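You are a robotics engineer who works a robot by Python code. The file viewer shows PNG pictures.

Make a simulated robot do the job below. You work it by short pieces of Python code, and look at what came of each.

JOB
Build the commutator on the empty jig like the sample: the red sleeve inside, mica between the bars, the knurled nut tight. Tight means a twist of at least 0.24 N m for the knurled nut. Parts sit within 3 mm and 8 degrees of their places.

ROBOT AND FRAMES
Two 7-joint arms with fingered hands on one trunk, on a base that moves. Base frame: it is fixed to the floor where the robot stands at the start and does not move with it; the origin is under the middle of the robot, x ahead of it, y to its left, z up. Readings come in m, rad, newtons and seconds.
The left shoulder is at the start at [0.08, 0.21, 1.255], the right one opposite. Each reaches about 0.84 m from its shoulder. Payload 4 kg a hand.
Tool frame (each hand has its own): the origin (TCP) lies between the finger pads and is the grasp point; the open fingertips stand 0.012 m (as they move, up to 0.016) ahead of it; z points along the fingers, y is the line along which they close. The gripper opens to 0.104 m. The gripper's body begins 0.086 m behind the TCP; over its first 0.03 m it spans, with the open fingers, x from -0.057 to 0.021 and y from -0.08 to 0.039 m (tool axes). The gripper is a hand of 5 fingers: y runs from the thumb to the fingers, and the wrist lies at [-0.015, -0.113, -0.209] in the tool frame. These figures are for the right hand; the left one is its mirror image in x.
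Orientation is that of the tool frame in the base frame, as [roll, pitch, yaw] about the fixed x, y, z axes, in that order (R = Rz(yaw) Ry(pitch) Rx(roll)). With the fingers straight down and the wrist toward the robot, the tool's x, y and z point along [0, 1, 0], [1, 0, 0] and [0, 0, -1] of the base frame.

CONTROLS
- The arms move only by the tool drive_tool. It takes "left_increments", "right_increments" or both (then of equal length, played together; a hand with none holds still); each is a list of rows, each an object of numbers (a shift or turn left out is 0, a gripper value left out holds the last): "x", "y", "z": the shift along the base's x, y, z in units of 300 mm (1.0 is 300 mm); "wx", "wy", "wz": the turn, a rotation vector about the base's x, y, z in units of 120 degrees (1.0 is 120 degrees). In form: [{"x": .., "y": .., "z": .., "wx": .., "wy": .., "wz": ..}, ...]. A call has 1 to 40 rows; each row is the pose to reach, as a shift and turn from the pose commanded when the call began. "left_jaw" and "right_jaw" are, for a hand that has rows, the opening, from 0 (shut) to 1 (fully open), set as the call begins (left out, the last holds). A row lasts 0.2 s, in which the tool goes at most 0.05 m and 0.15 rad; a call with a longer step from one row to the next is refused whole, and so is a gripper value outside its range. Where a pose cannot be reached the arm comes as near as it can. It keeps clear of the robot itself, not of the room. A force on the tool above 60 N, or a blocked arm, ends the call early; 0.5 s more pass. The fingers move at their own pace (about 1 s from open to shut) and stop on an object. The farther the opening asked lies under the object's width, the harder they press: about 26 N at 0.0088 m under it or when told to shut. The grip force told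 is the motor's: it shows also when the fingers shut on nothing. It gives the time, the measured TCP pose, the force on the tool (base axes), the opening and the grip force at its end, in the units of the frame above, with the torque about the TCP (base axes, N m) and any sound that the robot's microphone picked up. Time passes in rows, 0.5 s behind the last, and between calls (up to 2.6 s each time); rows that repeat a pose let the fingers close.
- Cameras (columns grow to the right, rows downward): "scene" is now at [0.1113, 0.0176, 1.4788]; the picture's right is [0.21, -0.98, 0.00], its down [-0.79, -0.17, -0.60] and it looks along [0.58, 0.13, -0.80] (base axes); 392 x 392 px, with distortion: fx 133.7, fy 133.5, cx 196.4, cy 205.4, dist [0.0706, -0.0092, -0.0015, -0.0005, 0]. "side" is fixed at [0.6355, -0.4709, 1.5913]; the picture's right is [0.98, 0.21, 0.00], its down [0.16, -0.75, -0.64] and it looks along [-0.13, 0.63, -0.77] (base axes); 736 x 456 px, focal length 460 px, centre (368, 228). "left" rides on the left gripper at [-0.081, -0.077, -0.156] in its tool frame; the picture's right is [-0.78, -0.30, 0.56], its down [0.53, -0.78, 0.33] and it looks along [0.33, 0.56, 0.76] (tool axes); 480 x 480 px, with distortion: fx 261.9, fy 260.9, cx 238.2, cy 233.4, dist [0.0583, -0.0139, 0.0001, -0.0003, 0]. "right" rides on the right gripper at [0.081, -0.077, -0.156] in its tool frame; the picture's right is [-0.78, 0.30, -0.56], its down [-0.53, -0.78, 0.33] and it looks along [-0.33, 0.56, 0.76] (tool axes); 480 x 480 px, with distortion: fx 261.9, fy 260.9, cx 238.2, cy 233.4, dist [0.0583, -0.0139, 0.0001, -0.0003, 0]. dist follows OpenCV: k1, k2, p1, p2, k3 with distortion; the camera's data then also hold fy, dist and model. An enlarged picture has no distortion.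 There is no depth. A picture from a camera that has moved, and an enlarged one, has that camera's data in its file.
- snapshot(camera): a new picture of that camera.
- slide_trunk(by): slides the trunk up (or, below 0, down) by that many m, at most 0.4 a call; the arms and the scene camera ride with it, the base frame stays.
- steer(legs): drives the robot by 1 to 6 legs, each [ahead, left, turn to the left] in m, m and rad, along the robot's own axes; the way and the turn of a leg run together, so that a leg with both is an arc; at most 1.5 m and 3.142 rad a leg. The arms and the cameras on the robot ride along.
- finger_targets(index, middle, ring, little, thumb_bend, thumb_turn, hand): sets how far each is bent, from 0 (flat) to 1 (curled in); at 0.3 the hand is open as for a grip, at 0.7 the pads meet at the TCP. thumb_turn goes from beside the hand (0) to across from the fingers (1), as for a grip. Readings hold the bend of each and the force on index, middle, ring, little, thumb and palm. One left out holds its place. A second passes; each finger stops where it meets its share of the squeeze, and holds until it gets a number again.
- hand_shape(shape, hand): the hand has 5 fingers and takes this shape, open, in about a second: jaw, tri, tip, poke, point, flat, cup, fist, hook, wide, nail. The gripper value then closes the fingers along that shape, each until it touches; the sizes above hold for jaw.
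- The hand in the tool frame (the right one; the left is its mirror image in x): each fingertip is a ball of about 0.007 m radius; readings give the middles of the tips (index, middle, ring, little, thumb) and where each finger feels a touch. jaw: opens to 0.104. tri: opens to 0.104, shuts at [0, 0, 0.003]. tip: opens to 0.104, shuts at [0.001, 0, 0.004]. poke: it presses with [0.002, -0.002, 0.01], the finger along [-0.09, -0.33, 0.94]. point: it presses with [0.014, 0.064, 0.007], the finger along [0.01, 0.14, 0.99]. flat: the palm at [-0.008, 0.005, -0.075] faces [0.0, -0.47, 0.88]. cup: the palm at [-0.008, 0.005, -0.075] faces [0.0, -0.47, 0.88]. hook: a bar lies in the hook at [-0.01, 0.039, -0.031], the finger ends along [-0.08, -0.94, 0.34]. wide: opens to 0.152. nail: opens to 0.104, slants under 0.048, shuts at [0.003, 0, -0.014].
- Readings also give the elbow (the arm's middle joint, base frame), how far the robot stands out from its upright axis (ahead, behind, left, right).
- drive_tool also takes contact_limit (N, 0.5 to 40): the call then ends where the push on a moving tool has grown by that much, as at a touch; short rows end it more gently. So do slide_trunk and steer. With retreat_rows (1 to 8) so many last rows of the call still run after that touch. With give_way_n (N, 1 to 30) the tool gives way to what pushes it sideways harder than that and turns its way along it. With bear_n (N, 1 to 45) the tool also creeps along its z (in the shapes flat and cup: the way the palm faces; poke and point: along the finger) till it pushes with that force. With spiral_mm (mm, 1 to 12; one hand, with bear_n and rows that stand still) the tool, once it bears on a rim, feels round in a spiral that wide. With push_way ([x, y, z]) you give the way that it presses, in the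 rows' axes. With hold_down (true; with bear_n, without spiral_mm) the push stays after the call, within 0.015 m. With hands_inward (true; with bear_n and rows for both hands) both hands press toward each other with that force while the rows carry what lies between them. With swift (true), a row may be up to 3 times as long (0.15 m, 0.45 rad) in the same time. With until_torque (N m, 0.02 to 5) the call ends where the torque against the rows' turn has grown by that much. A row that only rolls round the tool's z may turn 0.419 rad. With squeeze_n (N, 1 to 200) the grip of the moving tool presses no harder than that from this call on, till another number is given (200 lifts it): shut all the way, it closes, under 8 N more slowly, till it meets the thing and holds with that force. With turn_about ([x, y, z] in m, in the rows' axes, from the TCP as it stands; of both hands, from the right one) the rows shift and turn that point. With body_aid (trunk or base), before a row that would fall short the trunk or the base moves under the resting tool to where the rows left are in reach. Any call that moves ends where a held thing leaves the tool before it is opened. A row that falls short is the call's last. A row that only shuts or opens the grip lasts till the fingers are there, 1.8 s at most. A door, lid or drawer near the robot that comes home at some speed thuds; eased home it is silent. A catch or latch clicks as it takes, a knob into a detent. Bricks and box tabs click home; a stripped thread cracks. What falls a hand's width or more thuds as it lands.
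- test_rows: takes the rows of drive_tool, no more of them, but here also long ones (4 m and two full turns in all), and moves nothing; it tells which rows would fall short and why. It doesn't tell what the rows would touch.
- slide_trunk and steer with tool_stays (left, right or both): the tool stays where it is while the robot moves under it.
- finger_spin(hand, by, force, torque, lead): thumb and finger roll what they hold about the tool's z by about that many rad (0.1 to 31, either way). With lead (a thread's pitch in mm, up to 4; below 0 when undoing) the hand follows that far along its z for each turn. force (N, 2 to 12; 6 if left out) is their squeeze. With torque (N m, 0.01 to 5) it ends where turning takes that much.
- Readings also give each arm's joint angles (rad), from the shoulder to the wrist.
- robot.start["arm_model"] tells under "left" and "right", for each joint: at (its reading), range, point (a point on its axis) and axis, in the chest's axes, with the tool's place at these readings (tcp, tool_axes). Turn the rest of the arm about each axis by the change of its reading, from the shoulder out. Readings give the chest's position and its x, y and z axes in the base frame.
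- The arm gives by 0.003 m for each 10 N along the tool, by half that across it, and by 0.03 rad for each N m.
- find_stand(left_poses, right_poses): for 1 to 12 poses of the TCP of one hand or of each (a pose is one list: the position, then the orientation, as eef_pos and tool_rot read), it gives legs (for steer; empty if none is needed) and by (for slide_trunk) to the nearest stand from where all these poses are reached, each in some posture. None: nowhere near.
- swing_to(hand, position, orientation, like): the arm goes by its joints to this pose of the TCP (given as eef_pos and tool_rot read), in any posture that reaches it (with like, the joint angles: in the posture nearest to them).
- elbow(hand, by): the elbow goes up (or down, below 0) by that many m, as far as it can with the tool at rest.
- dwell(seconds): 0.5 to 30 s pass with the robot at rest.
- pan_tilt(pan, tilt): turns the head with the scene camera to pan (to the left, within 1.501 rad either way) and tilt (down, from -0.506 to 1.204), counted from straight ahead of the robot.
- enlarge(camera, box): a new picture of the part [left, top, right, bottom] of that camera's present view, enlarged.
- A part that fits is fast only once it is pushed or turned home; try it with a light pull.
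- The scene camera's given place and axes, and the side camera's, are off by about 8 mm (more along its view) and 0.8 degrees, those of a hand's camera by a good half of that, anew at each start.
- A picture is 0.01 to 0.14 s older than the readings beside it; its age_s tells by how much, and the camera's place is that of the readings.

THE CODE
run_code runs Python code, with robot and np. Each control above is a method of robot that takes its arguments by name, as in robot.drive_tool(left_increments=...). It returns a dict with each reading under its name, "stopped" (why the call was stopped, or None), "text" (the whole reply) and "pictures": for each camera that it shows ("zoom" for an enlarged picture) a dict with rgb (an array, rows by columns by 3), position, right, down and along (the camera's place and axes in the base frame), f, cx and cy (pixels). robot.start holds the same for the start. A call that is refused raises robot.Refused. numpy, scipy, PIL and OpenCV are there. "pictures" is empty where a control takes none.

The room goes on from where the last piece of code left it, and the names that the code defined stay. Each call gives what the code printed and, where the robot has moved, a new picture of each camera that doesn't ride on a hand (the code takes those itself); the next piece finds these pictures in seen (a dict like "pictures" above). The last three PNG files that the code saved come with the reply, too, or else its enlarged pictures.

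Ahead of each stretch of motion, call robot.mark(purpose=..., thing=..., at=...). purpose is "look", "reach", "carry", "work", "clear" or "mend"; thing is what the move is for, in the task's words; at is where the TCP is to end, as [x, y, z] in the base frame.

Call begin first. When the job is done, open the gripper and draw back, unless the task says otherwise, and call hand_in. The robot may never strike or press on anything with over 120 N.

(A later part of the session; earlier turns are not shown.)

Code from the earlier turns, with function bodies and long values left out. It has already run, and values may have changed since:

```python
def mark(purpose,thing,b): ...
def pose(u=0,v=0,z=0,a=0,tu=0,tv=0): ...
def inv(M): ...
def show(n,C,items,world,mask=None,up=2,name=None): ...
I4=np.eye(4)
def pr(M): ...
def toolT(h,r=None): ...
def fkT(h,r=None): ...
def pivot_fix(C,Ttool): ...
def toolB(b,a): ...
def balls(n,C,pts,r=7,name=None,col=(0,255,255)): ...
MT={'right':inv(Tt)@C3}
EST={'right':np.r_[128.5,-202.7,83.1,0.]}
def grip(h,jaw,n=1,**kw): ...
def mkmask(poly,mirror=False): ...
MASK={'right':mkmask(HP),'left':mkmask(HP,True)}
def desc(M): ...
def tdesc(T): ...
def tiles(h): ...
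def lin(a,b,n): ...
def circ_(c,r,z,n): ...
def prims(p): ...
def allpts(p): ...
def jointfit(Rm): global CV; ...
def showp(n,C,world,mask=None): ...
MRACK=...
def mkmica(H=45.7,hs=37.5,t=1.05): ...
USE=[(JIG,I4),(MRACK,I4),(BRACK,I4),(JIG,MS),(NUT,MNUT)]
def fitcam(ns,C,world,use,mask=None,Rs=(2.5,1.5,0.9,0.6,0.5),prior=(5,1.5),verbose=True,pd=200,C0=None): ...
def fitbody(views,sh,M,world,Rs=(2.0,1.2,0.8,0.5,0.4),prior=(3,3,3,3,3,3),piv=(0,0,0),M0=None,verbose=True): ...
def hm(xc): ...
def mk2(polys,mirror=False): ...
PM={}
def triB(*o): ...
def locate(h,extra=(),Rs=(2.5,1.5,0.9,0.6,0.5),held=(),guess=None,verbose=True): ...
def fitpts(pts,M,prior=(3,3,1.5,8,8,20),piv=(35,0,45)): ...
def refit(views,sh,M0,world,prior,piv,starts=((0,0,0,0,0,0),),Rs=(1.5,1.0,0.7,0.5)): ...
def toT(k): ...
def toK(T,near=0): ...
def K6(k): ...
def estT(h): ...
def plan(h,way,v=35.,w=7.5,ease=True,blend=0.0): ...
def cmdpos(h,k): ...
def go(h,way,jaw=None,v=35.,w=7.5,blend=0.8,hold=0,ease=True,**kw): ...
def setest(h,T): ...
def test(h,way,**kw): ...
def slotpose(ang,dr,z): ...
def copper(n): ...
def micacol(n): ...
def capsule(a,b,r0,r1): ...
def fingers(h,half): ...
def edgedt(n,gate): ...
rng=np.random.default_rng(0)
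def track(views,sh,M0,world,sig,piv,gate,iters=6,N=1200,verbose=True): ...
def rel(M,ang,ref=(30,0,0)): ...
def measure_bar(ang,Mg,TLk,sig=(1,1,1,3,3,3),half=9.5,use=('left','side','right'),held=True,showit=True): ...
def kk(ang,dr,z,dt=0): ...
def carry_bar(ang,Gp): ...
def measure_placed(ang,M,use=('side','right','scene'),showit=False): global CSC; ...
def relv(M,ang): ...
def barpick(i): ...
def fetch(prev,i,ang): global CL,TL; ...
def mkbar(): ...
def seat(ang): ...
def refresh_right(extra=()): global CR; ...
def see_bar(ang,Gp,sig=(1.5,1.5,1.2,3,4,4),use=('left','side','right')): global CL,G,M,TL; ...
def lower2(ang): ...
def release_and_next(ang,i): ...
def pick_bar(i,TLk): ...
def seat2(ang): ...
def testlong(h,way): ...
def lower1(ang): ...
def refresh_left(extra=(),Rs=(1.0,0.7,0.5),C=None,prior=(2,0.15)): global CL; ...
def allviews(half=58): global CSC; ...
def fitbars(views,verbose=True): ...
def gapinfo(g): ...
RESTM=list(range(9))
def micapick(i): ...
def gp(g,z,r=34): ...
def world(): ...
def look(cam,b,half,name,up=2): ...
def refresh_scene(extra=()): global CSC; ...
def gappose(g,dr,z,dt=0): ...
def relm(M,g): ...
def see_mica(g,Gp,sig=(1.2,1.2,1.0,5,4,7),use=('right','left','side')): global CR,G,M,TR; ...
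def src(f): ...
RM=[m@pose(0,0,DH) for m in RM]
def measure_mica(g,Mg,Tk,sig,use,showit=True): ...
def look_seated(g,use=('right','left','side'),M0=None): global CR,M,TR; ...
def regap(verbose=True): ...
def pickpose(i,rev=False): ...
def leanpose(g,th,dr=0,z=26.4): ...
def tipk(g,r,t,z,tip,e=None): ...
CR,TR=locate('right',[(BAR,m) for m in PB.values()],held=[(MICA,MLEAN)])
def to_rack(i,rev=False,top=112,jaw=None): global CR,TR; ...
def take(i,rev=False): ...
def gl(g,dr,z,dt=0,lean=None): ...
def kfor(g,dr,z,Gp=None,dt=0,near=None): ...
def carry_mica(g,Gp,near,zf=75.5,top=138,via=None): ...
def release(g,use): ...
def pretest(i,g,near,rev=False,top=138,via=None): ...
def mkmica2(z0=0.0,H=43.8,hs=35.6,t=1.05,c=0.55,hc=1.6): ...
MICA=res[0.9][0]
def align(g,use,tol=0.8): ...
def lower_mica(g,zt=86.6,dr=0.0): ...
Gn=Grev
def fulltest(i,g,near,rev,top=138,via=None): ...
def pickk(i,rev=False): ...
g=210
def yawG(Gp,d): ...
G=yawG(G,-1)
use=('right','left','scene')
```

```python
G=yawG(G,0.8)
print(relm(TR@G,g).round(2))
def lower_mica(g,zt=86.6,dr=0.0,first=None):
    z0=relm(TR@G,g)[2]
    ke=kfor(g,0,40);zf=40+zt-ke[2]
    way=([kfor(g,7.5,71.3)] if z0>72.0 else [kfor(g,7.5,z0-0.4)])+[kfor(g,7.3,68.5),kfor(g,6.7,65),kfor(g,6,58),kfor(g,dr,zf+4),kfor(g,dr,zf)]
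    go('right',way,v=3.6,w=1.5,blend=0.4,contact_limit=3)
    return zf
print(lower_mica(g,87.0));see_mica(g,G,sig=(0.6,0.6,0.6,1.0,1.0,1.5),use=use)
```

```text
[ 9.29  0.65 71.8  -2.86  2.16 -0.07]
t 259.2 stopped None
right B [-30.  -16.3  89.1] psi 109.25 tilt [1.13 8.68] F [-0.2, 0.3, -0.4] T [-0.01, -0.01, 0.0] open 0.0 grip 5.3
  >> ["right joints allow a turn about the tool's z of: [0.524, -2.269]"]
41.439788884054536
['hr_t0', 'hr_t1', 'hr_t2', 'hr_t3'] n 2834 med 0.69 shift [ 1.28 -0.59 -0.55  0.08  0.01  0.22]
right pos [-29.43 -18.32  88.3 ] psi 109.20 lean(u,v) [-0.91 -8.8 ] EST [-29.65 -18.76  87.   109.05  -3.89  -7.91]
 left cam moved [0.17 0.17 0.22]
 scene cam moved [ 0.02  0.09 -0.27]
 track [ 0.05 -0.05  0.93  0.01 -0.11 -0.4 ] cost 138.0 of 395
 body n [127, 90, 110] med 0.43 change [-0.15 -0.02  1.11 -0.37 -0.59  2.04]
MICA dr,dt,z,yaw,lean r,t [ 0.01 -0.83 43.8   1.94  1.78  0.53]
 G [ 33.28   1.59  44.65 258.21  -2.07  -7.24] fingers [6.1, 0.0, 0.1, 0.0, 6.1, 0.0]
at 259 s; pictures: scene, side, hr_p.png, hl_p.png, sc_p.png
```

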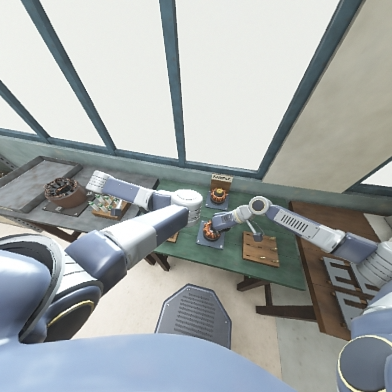

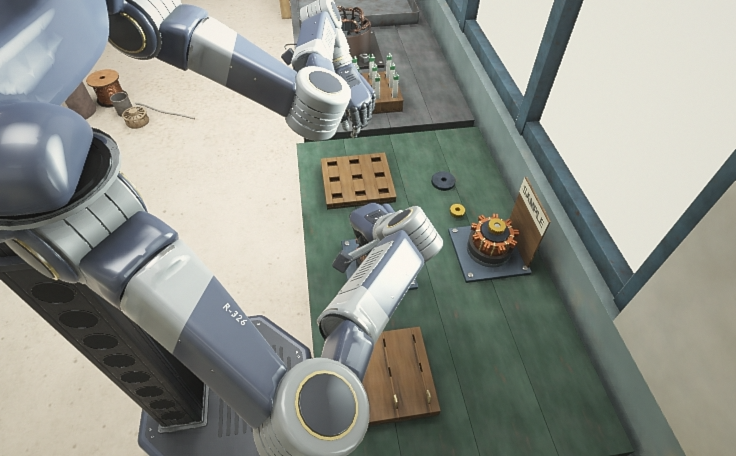

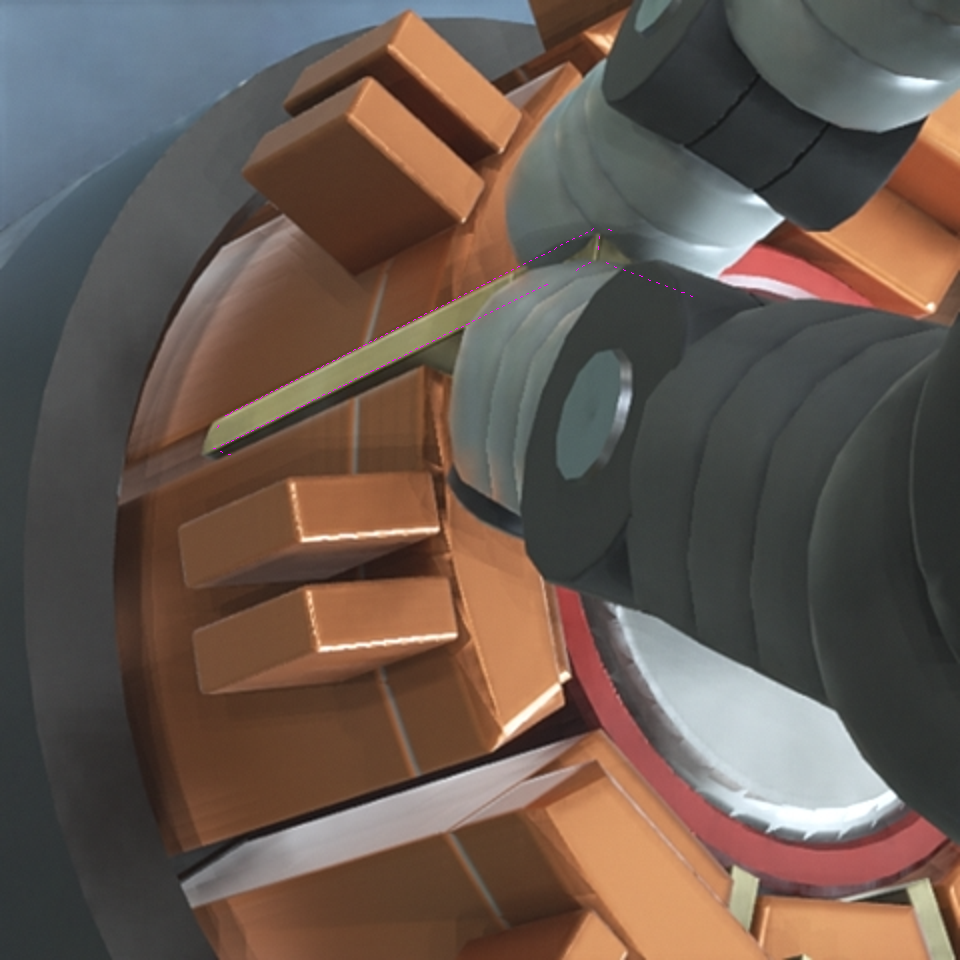

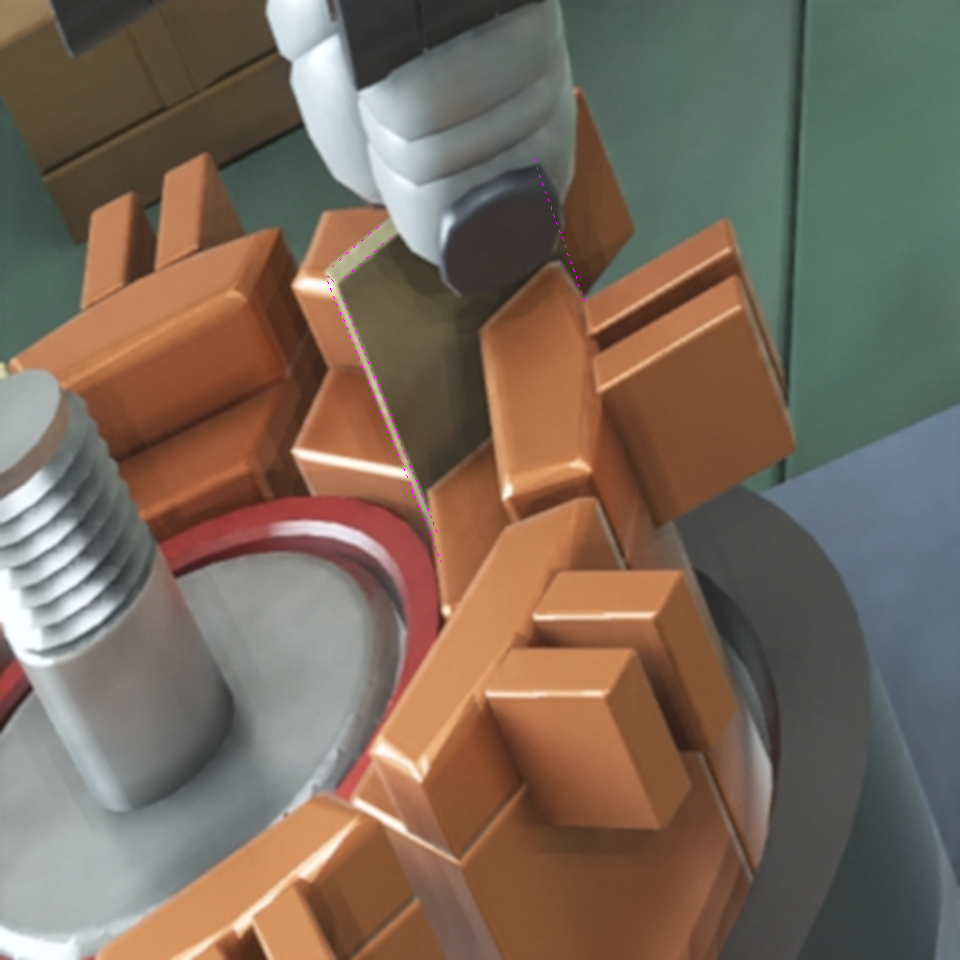

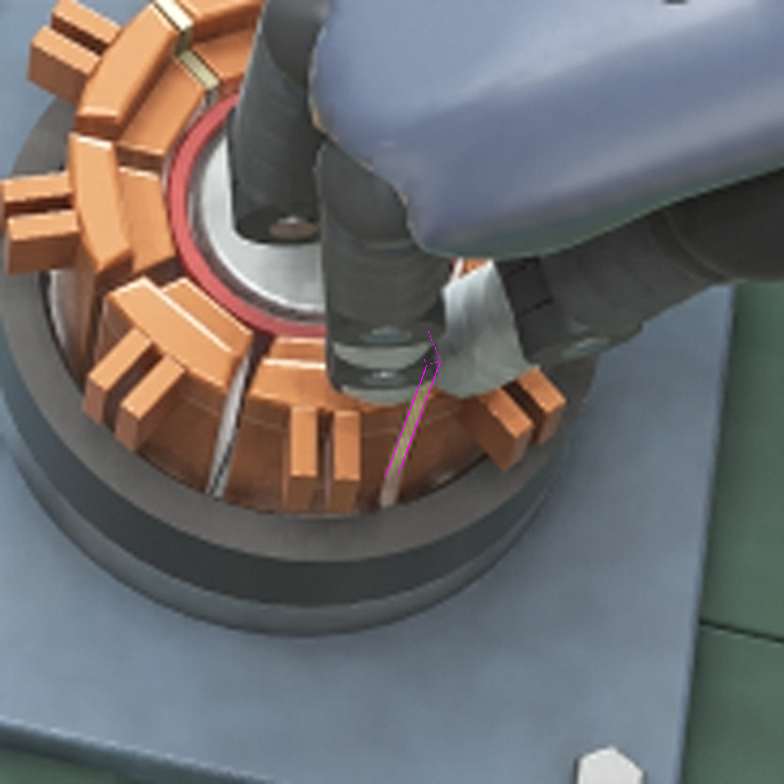

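```python
def finish(zt=86.2):
    k=EST['right'].copy()
    if k[2]>zt+0.9:
        k[2]=zt;go('right',[k],v=3,w=2,contact_limit=3)
finish();release(g,use)
```

```text
t 260.0 stopped None
right B [-31.1 -16.6  86.5] psi 109.38 tilt [1.22 8.72] F [-0.5, 0.5, 0.7] T [0.04, 0.01, 0.0] open 0.0 grip 5.1
  >> ["right joints allow a turn about the tool's z of: [0.524, -2.269]"]
t 262.1 stopped None
right B [-30.7 -17.1  86.5] psi 109.19 tilt [1.07 8.71] F [0.1, -0.1, 1.6] T [0.01, 0.01, 0.0] open 0.0061 grip 0.1
  >> ["right joints allow a turn about the tool's z of: [0.524, -2.269]"]
  fingers [0.1, 0.0, 0.0, 0.1, 1.6, 0.0] tips [[2.2, 9.6, 4.9], [-7.9, -2.8, -57.5], [1.1, -11.8, 2.6]]
['hr_t0', 'hr_t1', 'hr_t2', 'hr_t3'] n 2582 med 0.73 shift [-1.09 -0.27 -0.36  0.    0.07  0.06]
right pos [-30.4  -18.95  85.83] psi 109.14 lean(u,v) [-0.91 -8.86] EST [-29.43 -18.32  86.2  108.93  -3.73  -8.06]
at 262 s; pictures: scene, side, hr_p.png, hl_p.png, sc_p.png
```

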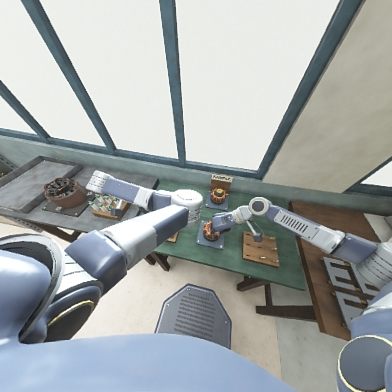

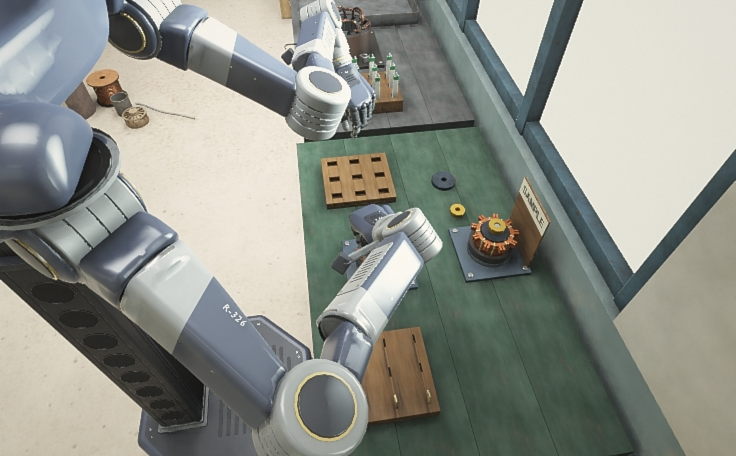

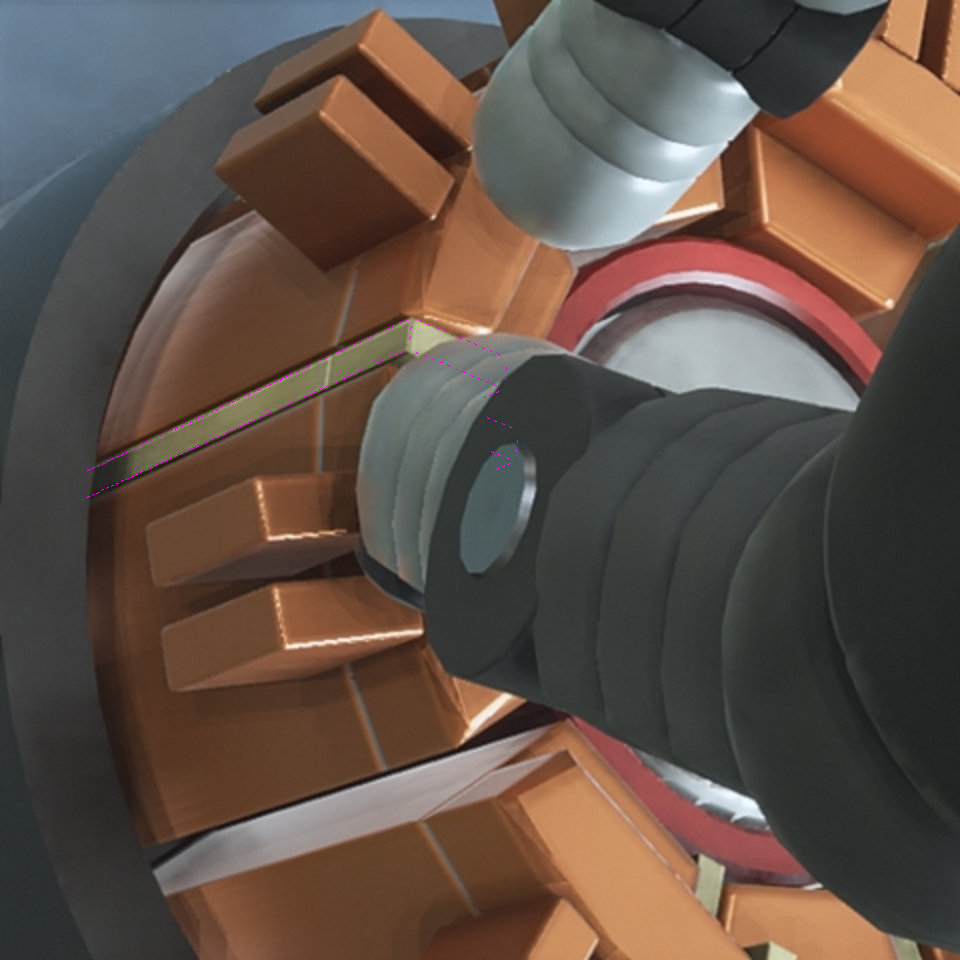

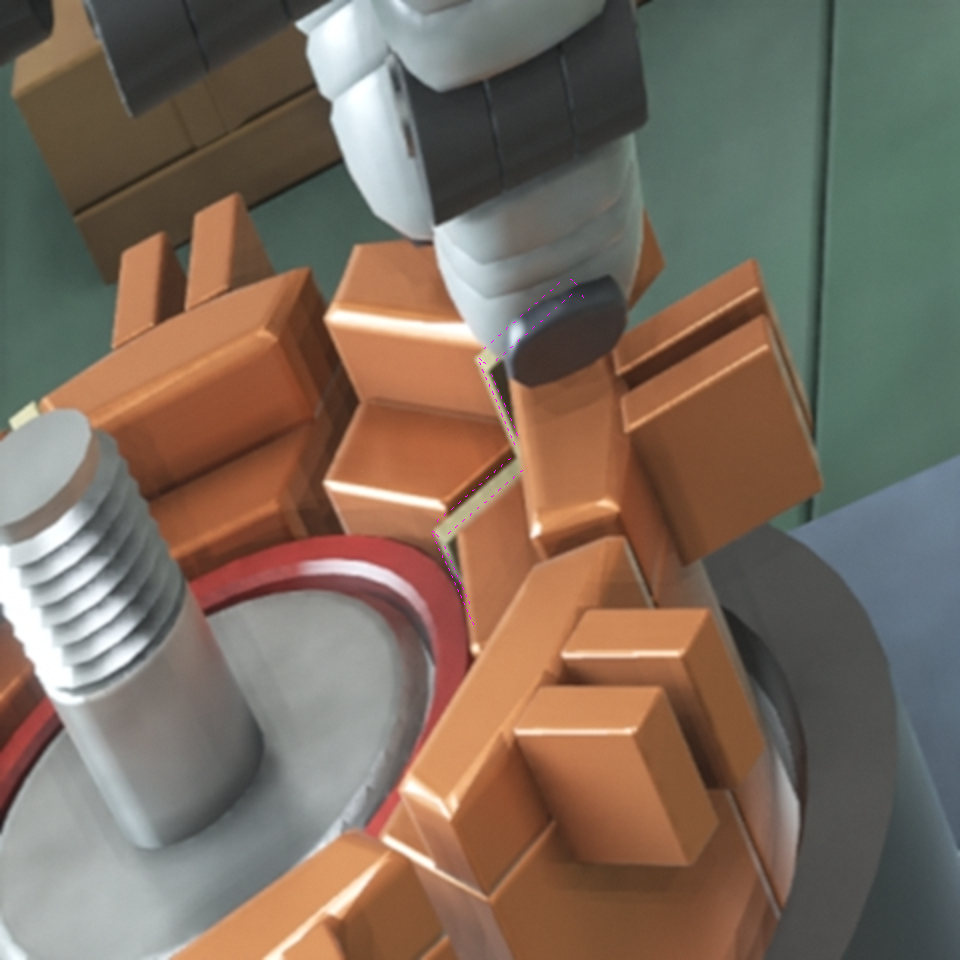

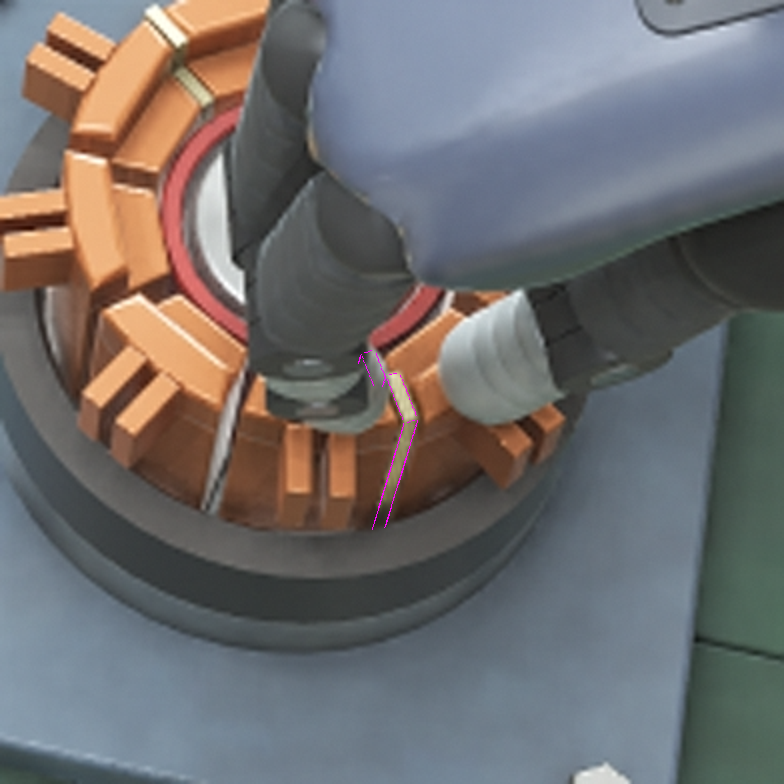

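```python
PM[210]=gappose(210,0,26.4)
Grev=inv(toT(np.array([33.1,1.4,44.8,-100,-1.2,-7.0])));Gn=Grev
if fulltest(3,170,71,True,top=132):
    to_rack(3,True,top=116)
    regap(False)
```

```text
3 170 18 every row is in reach
t 264.7 stopped None
right B [ -76.7 -240.7   70.3] psi 172.7 tilt [-5.76  1.2 ] F [0.1, 0.4, 0.1] T [0.0, 0.01, 0.01] open 0.0064 grip 0.0
  >> ["right joints allow a turn about the tool's z of: [2.269, -0.873]"]
['hr_t0', 'hr_t1', 'hr_t2', 'hr_t3'] n 1021 med 0.98 shift [-1.05  2.77  2.01 -0.1   1.08 -0.42]
right pos [ -74.26 -240.52   66.93] psi 172.42 lean(u,v) [ 6.14 -1.92] EST [ -75.5 -241.7   70.   172.5    0.    -6. ]
 left cam moved [-0.04 -0.25 -0.05]
90 -0.19 0.5 [3.1  3.13]
130 0.13 0.3 [3.5  3.36]
170 -0.02 -0.5 [2.82 2.54]
250 0.17 0.1 [3.35 3.45]
at 265 s; pictures: scene, side, sd_a.png, hl_a.png, hr_a.png
```

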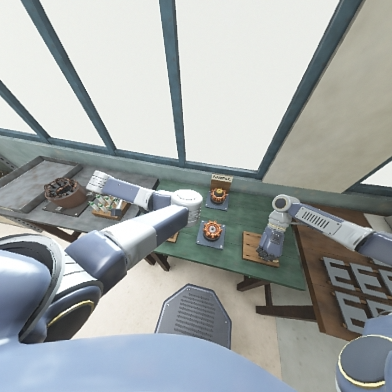

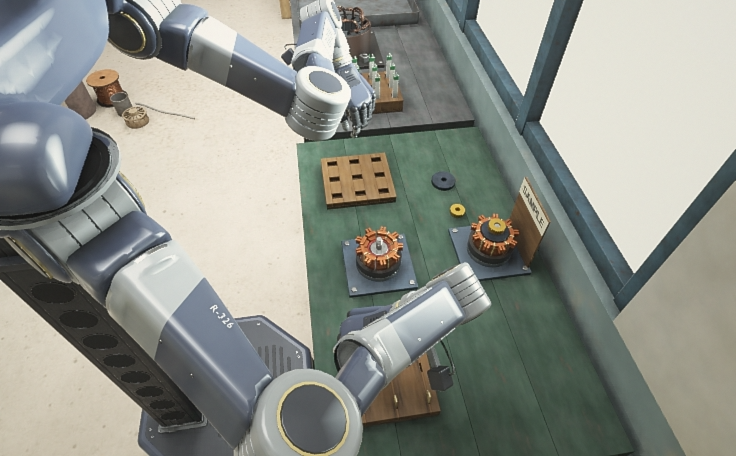

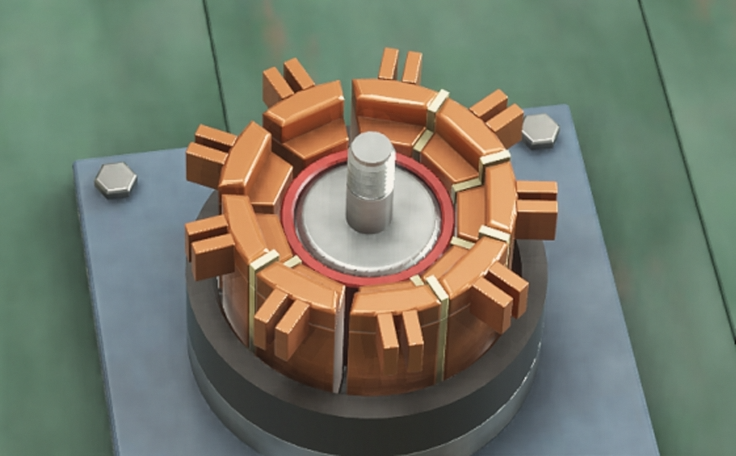

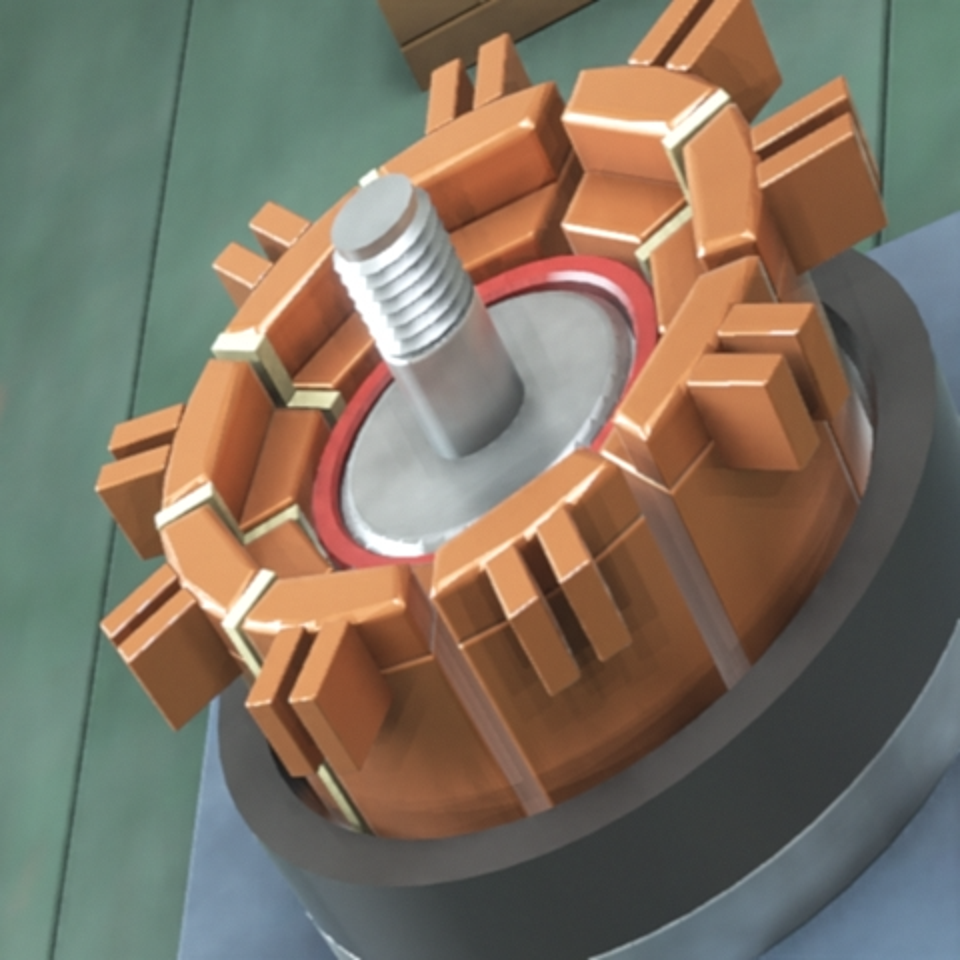

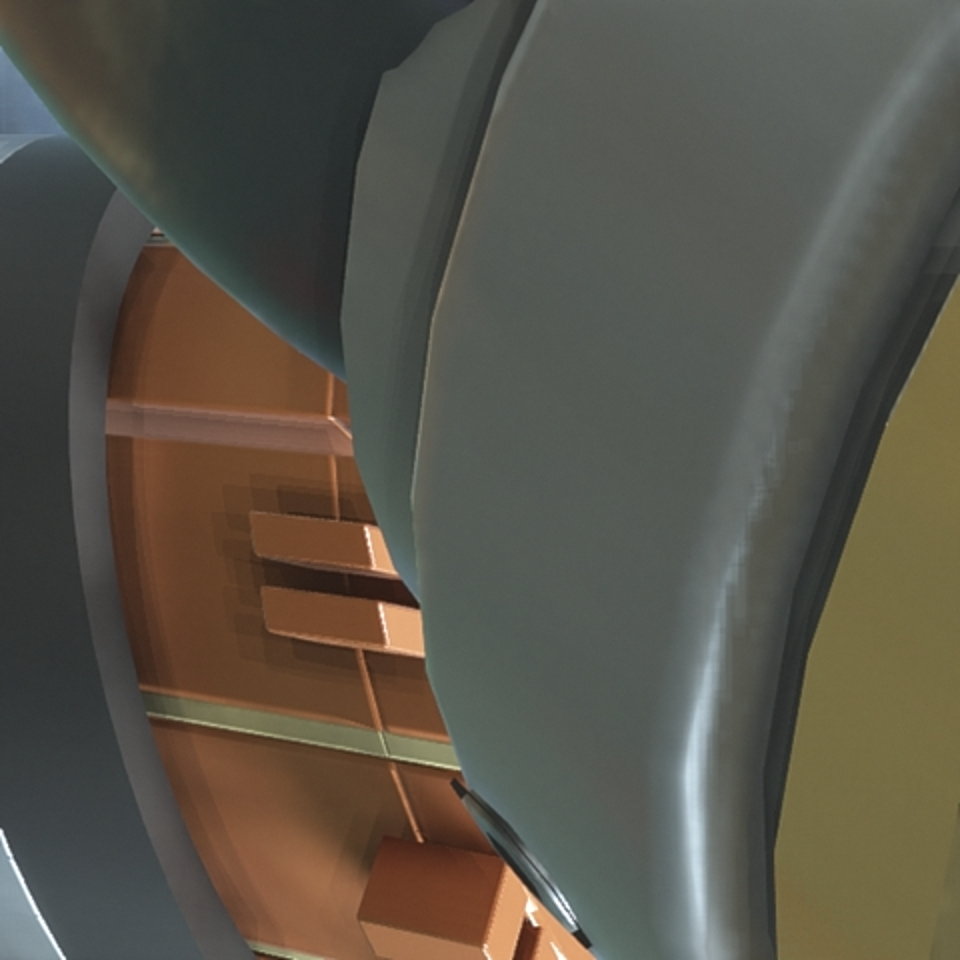

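```python
gs=toT(np.array([-74.6,-241.2,68.6,172.6,0.2,-6.0]))
CR,TR=locate('right',[(MICA,RM[j]) for j in RESTM],guess=gs,Rs=(1.5,0.9,0.6,0.5))
look('right',pickk(3,True)[:3]-[0,10,20],70,'hr_p');show('hr_p',CR,[(MICA,RM[i],(255,0,255)) for i in RESTM]+[(MRACK,I4,(0,255,255))],world(),None)
```

```text
['hr_t0', 'hr_t1', 'hr_t2', 'hr_t3'] n 934 med 0.95 shift [-0.82  1.3   1.61  0.03  0.92 -0.3 ]
right pos [ -74.37 -240.63   66.46] psi 172.54 lean(u,v) [ 6.26 -1.49] EST [ -74.26 -240.52   66.93  172.36   -1.09   -6.35]
at 265 s; pictures: hr_p.png
```

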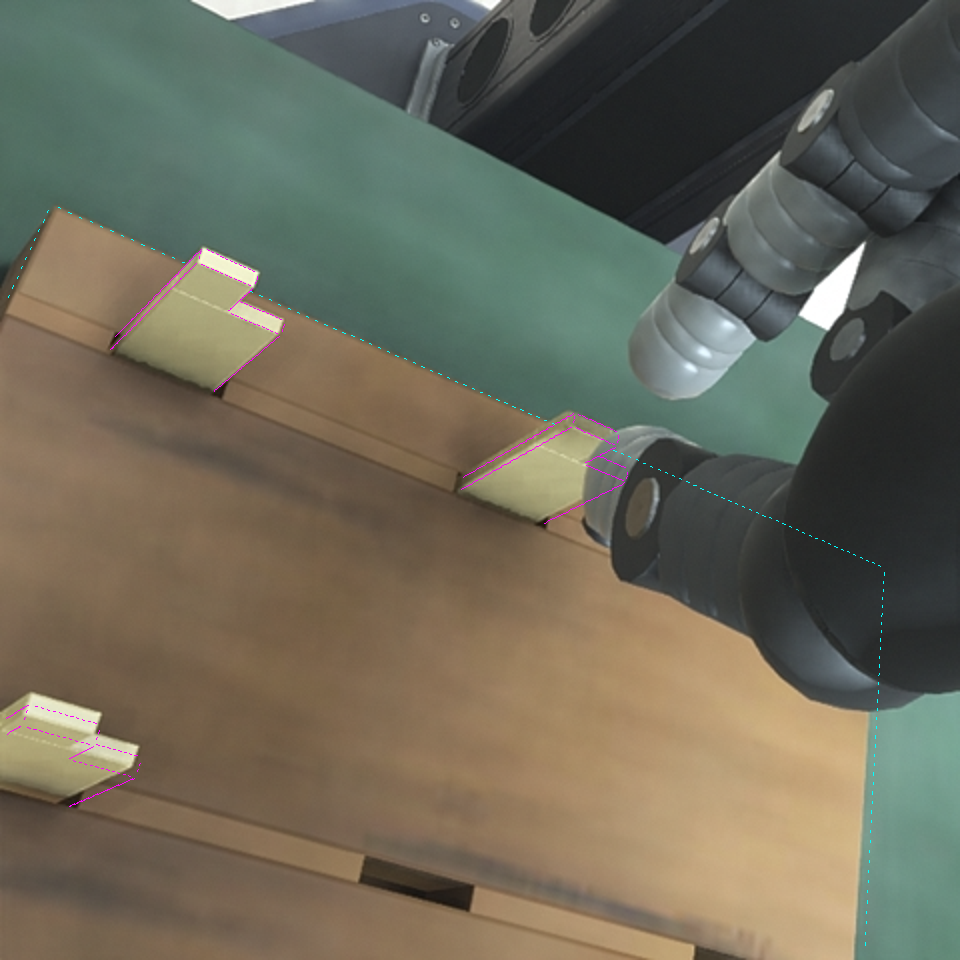

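```python
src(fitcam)
ns=tiles('right')
best=[]
for dz in (68.5,70,71.5):
  for du,dv in((-75,-240.5),(-73.5,-241.5),(-75.5,-242.5)):
    gs=toT(np.array([du,dv,dz,172.6,-0.4,-6.0]))
    C=fitcam(ns,gs@MT['right'],world(),USE+[(MICA,RM[j]) for j in RESTM],MASK['right'],Rs=(2.0,1.2,0.8,0.6,0.5),prior=(5,1.0),verbose=True)
    print(tdesc(C@inv(MT['right'])))
```

```text
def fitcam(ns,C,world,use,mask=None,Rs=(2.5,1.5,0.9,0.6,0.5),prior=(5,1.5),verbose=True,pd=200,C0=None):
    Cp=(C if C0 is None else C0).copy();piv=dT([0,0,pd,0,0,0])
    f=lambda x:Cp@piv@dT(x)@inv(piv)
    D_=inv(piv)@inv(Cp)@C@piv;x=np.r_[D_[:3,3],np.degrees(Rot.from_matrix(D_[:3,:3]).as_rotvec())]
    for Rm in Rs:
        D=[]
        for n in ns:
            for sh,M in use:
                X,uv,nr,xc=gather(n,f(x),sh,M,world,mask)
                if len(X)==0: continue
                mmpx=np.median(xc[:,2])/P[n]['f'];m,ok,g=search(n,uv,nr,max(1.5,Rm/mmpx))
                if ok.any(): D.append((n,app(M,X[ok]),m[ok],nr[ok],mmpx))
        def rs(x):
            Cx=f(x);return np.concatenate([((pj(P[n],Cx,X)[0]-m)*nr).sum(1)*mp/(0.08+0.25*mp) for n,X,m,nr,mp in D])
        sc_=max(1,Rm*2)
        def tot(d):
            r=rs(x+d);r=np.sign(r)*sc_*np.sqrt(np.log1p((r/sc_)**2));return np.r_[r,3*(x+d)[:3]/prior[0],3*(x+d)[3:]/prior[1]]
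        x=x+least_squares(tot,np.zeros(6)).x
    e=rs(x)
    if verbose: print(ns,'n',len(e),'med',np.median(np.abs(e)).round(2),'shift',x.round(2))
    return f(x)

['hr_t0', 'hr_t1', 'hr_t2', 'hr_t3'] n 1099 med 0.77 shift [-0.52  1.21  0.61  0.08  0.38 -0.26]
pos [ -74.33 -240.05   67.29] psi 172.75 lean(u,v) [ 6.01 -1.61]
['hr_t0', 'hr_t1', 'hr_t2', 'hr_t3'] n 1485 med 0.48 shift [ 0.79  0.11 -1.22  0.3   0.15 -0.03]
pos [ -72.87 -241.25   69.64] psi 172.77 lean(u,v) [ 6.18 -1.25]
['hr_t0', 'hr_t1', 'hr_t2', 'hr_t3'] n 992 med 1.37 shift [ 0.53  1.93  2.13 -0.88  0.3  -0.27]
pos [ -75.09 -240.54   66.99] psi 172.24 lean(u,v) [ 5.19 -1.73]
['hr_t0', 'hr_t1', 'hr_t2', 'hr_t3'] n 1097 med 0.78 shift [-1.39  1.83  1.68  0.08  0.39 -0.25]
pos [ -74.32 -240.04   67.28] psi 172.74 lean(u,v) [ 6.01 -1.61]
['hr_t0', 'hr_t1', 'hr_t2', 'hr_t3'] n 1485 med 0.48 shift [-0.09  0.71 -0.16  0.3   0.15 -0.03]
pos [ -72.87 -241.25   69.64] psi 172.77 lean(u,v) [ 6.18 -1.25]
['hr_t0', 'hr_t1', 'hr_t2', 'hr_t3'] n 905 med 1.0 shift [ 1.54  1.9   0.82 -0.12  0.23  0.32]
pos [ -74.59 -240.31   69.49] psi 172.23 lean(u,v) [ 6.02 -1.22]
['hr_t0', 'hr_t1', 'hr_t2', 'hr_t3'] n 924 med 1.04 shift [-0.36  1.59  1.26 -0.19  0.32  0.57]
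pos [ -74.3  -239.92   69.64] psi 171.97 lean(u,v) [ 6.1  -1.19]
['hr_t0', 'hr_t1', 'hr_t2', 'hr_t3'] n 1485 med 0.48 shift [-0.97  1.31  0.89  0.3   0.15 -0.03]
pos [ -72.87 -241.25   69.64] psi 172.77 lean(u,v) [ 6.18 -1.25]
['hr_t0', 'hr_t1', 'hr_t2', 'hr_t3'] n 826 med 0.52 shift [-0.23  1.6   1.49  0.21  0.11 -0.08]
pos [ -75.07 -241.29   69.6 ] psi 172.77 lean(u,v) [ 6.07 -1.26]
at 265 s; pictures: 1406_zoom.png, 1407_zoom.png, 1408_zoom.png
```

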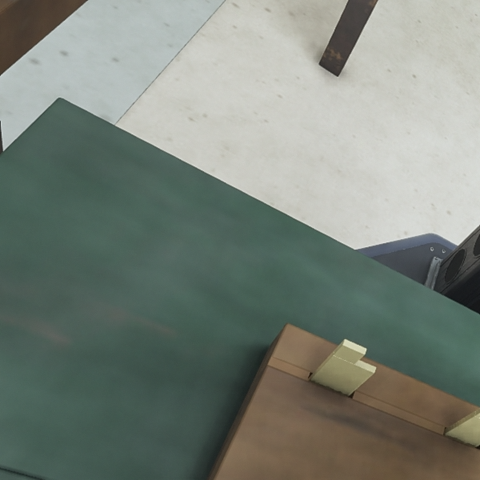

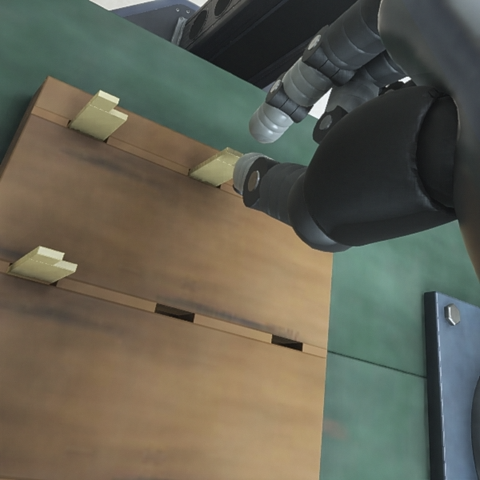

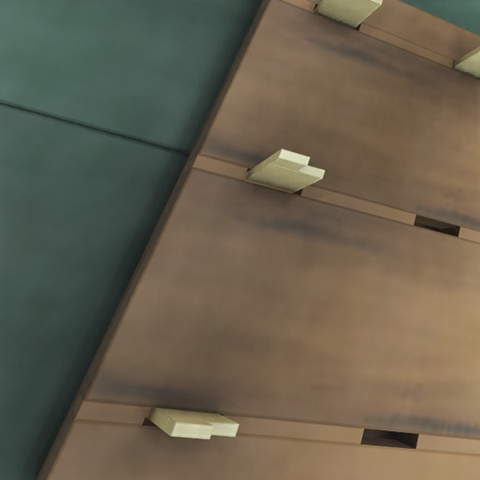

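```python
import io,contextlib,re
def locate2(h,extra=(),held=(),n=8,sp=2.0,guess=None):
    ns=tiles(h);W=world()+list(held);out=[];T0=estT(h) if guess is None else guess
    for j in range(n):
        d=np.zeros(3) if j==0 else rng.normal(size=3)*sp*[1,1,0.6]
        b=io.StringIO()
        try:
            with contextlib.redirect_stdout(b): C=fitcam(ns,pose(*d)@T0@MT[h],W,USE+list(extra),MASK[h],Rs=(2.2,1.3,0.8,0.6,0.5),prior=(5,1.0))
        except Exception: continue
        m=re.search(r' n (\d+) med ([\d.]+)',b.getvalue());out.append((int(m[1])/(0.5+float(m[2])),int(m[1]),float(m[2]),C))
    out.sort(key=lambda o:-o[0]);C=out[0][3];T=C@inv(MT[h])
    print(h,[(o[1],o[2]) for o in out[:4]],tdesc(T),'EST',EST[h].round(2));return C,T
CR,TR=locate2('right',[(MICA,RM[j]) for j in RESTM],guess=toT(np.array([-73.5,-241.5,70,172.6,-0.4,-6.0])),n=3);setest('right',TR)
def to_rack(i,rev=False,top=112,jaw=None):
    k=pickk(i,rev);hv=k.copy();hv[2]=70;e=EST['right']
    mid=e+(hv-e)*0.55;mid[2]=top
    way=[mid,hv] if e[2]>=100 else [np.r_[e[:2],max(104,top-8),e[3:]],mid,hv]
    n_,t_=test('right',way,v=30,blend=0.8)
    if 'every row' not in t_: print(t_);raise SystemExit
    mark('reach','mica',k[:3])
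    go('right',way,jaw=jaw,v=30,blend=0.8,hold=2 if abs(hv[3]-e[3])>90 else 1)
    global CR,TR
    CR,TR=locate2('right',[(MICA,RM[j]) for j in RESTM]);setest('right',TR)
    look('right',k[:3]-[0,0,15],55,'hr_p');show('hr_p',CR,[(MICA,RM[j],(255,0,255)) for j in RESTM]+[(MRACK,I4,(0,255,255))],world(),None)
g=170
if np.linalg.norm(EST['right'][:3]-[-72.87,-241.25,69.64])<0.5 and pretest(3,g,71,True,top=132,via=(-75,-110)):
    take(3,True);carry_mica(g,Gn,71,top=132,via=(-75,-110))
    see_mica(g,Gn,sig=(1,1,1,3,3,4),use=('right','left','scene'))
```

```text
right [(1481, 0.47), (1481, 0.47), (1481, 0.47)] pos [ -72.87 -241.25   69.64] psi 172.77 lean(u,v) [ 6.19 -1.25] EST [ -74.26 -240.52   66.93  172.36   -1.09   -6.35]
18 every row is in reach
t 266.0 stopped None
right B [ -78.2 -240.4   51.5] psi 172.76 tilt [-5.88  0.69] F [-0.8, -0.5, -0.2] T [-0.05, -0.03, 0.02] open 0.0152 grip 0.0
  >> ["right joints allow a turn about the tool's z of: [4.712, -0.873]"]
t 267.5 stopped None
right B [ -78.2 -240.3   51.8] psi 172.71 tilt [-5.76  0.79] F [-1.0, 0.2, 0.0] T [-0.02, 0.0, -0.02] open 0.0001 grip 5.0
  >> ["right joints allow a turn about the tool's z of: [4.712, -0.873]"]
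  fingers [4.5, 0.0, 0.0, 0.0, 4.3, 0.0] tips [[2.4, 3.7, 4.6], [-8.9, -4.7, -51.8], [1.2, -9.2, 2.0]]
t 271.6 stopped None
right B [-44.7   6.5 120.2] psi 69.89 tilt [5.72 5.22] F [-0.2, -0.4, 0.8] T [-0.01, 0.03, 0.0] open 0.0001 grip 4.7
  >> ["right joints allow a turn about the tool's z of: [1.745, -0.175]"]
['hr_t0', 'hr_t1', 'hr_t2', 'hr_t3'] n 2348 med 1.32 shift [-1.23 -0.24  0.56 -0.6   0.38  0.02]
right pos [-42.59   6.52 119.26] psi 69.39 lean(u,v) [-6.35 -5.27] EST [-41.64   6.05 120.12  69.63  -3.67  -7.43]
 left cam moved [ 0.08  0.16 -0.03]
 scene cam moved [-0.64 -0.03 -1.54]
 track [ 2.19  2.98  1.11  3.07 -0.53 -0.32] cost 267.0 of 568
 body n [145, 152, 86] med 0.81 change [ 2.25  2.97  0.93  3.22 -0.39  0.25]
MICA dr,dt,z,yaw,lean r,t [10.35  5.16 75.53 -0.29  2.43 -3.53]
 G [ 30.87  -1.34  43.98 259.71  -1.02 -10.24] fingers [4.5, 0.0, 0.0, 0.0, 4.5, 0.1]
at 272 s; pictures: scene, side, hr_p.png, hl_p.png, sc_p.png
```

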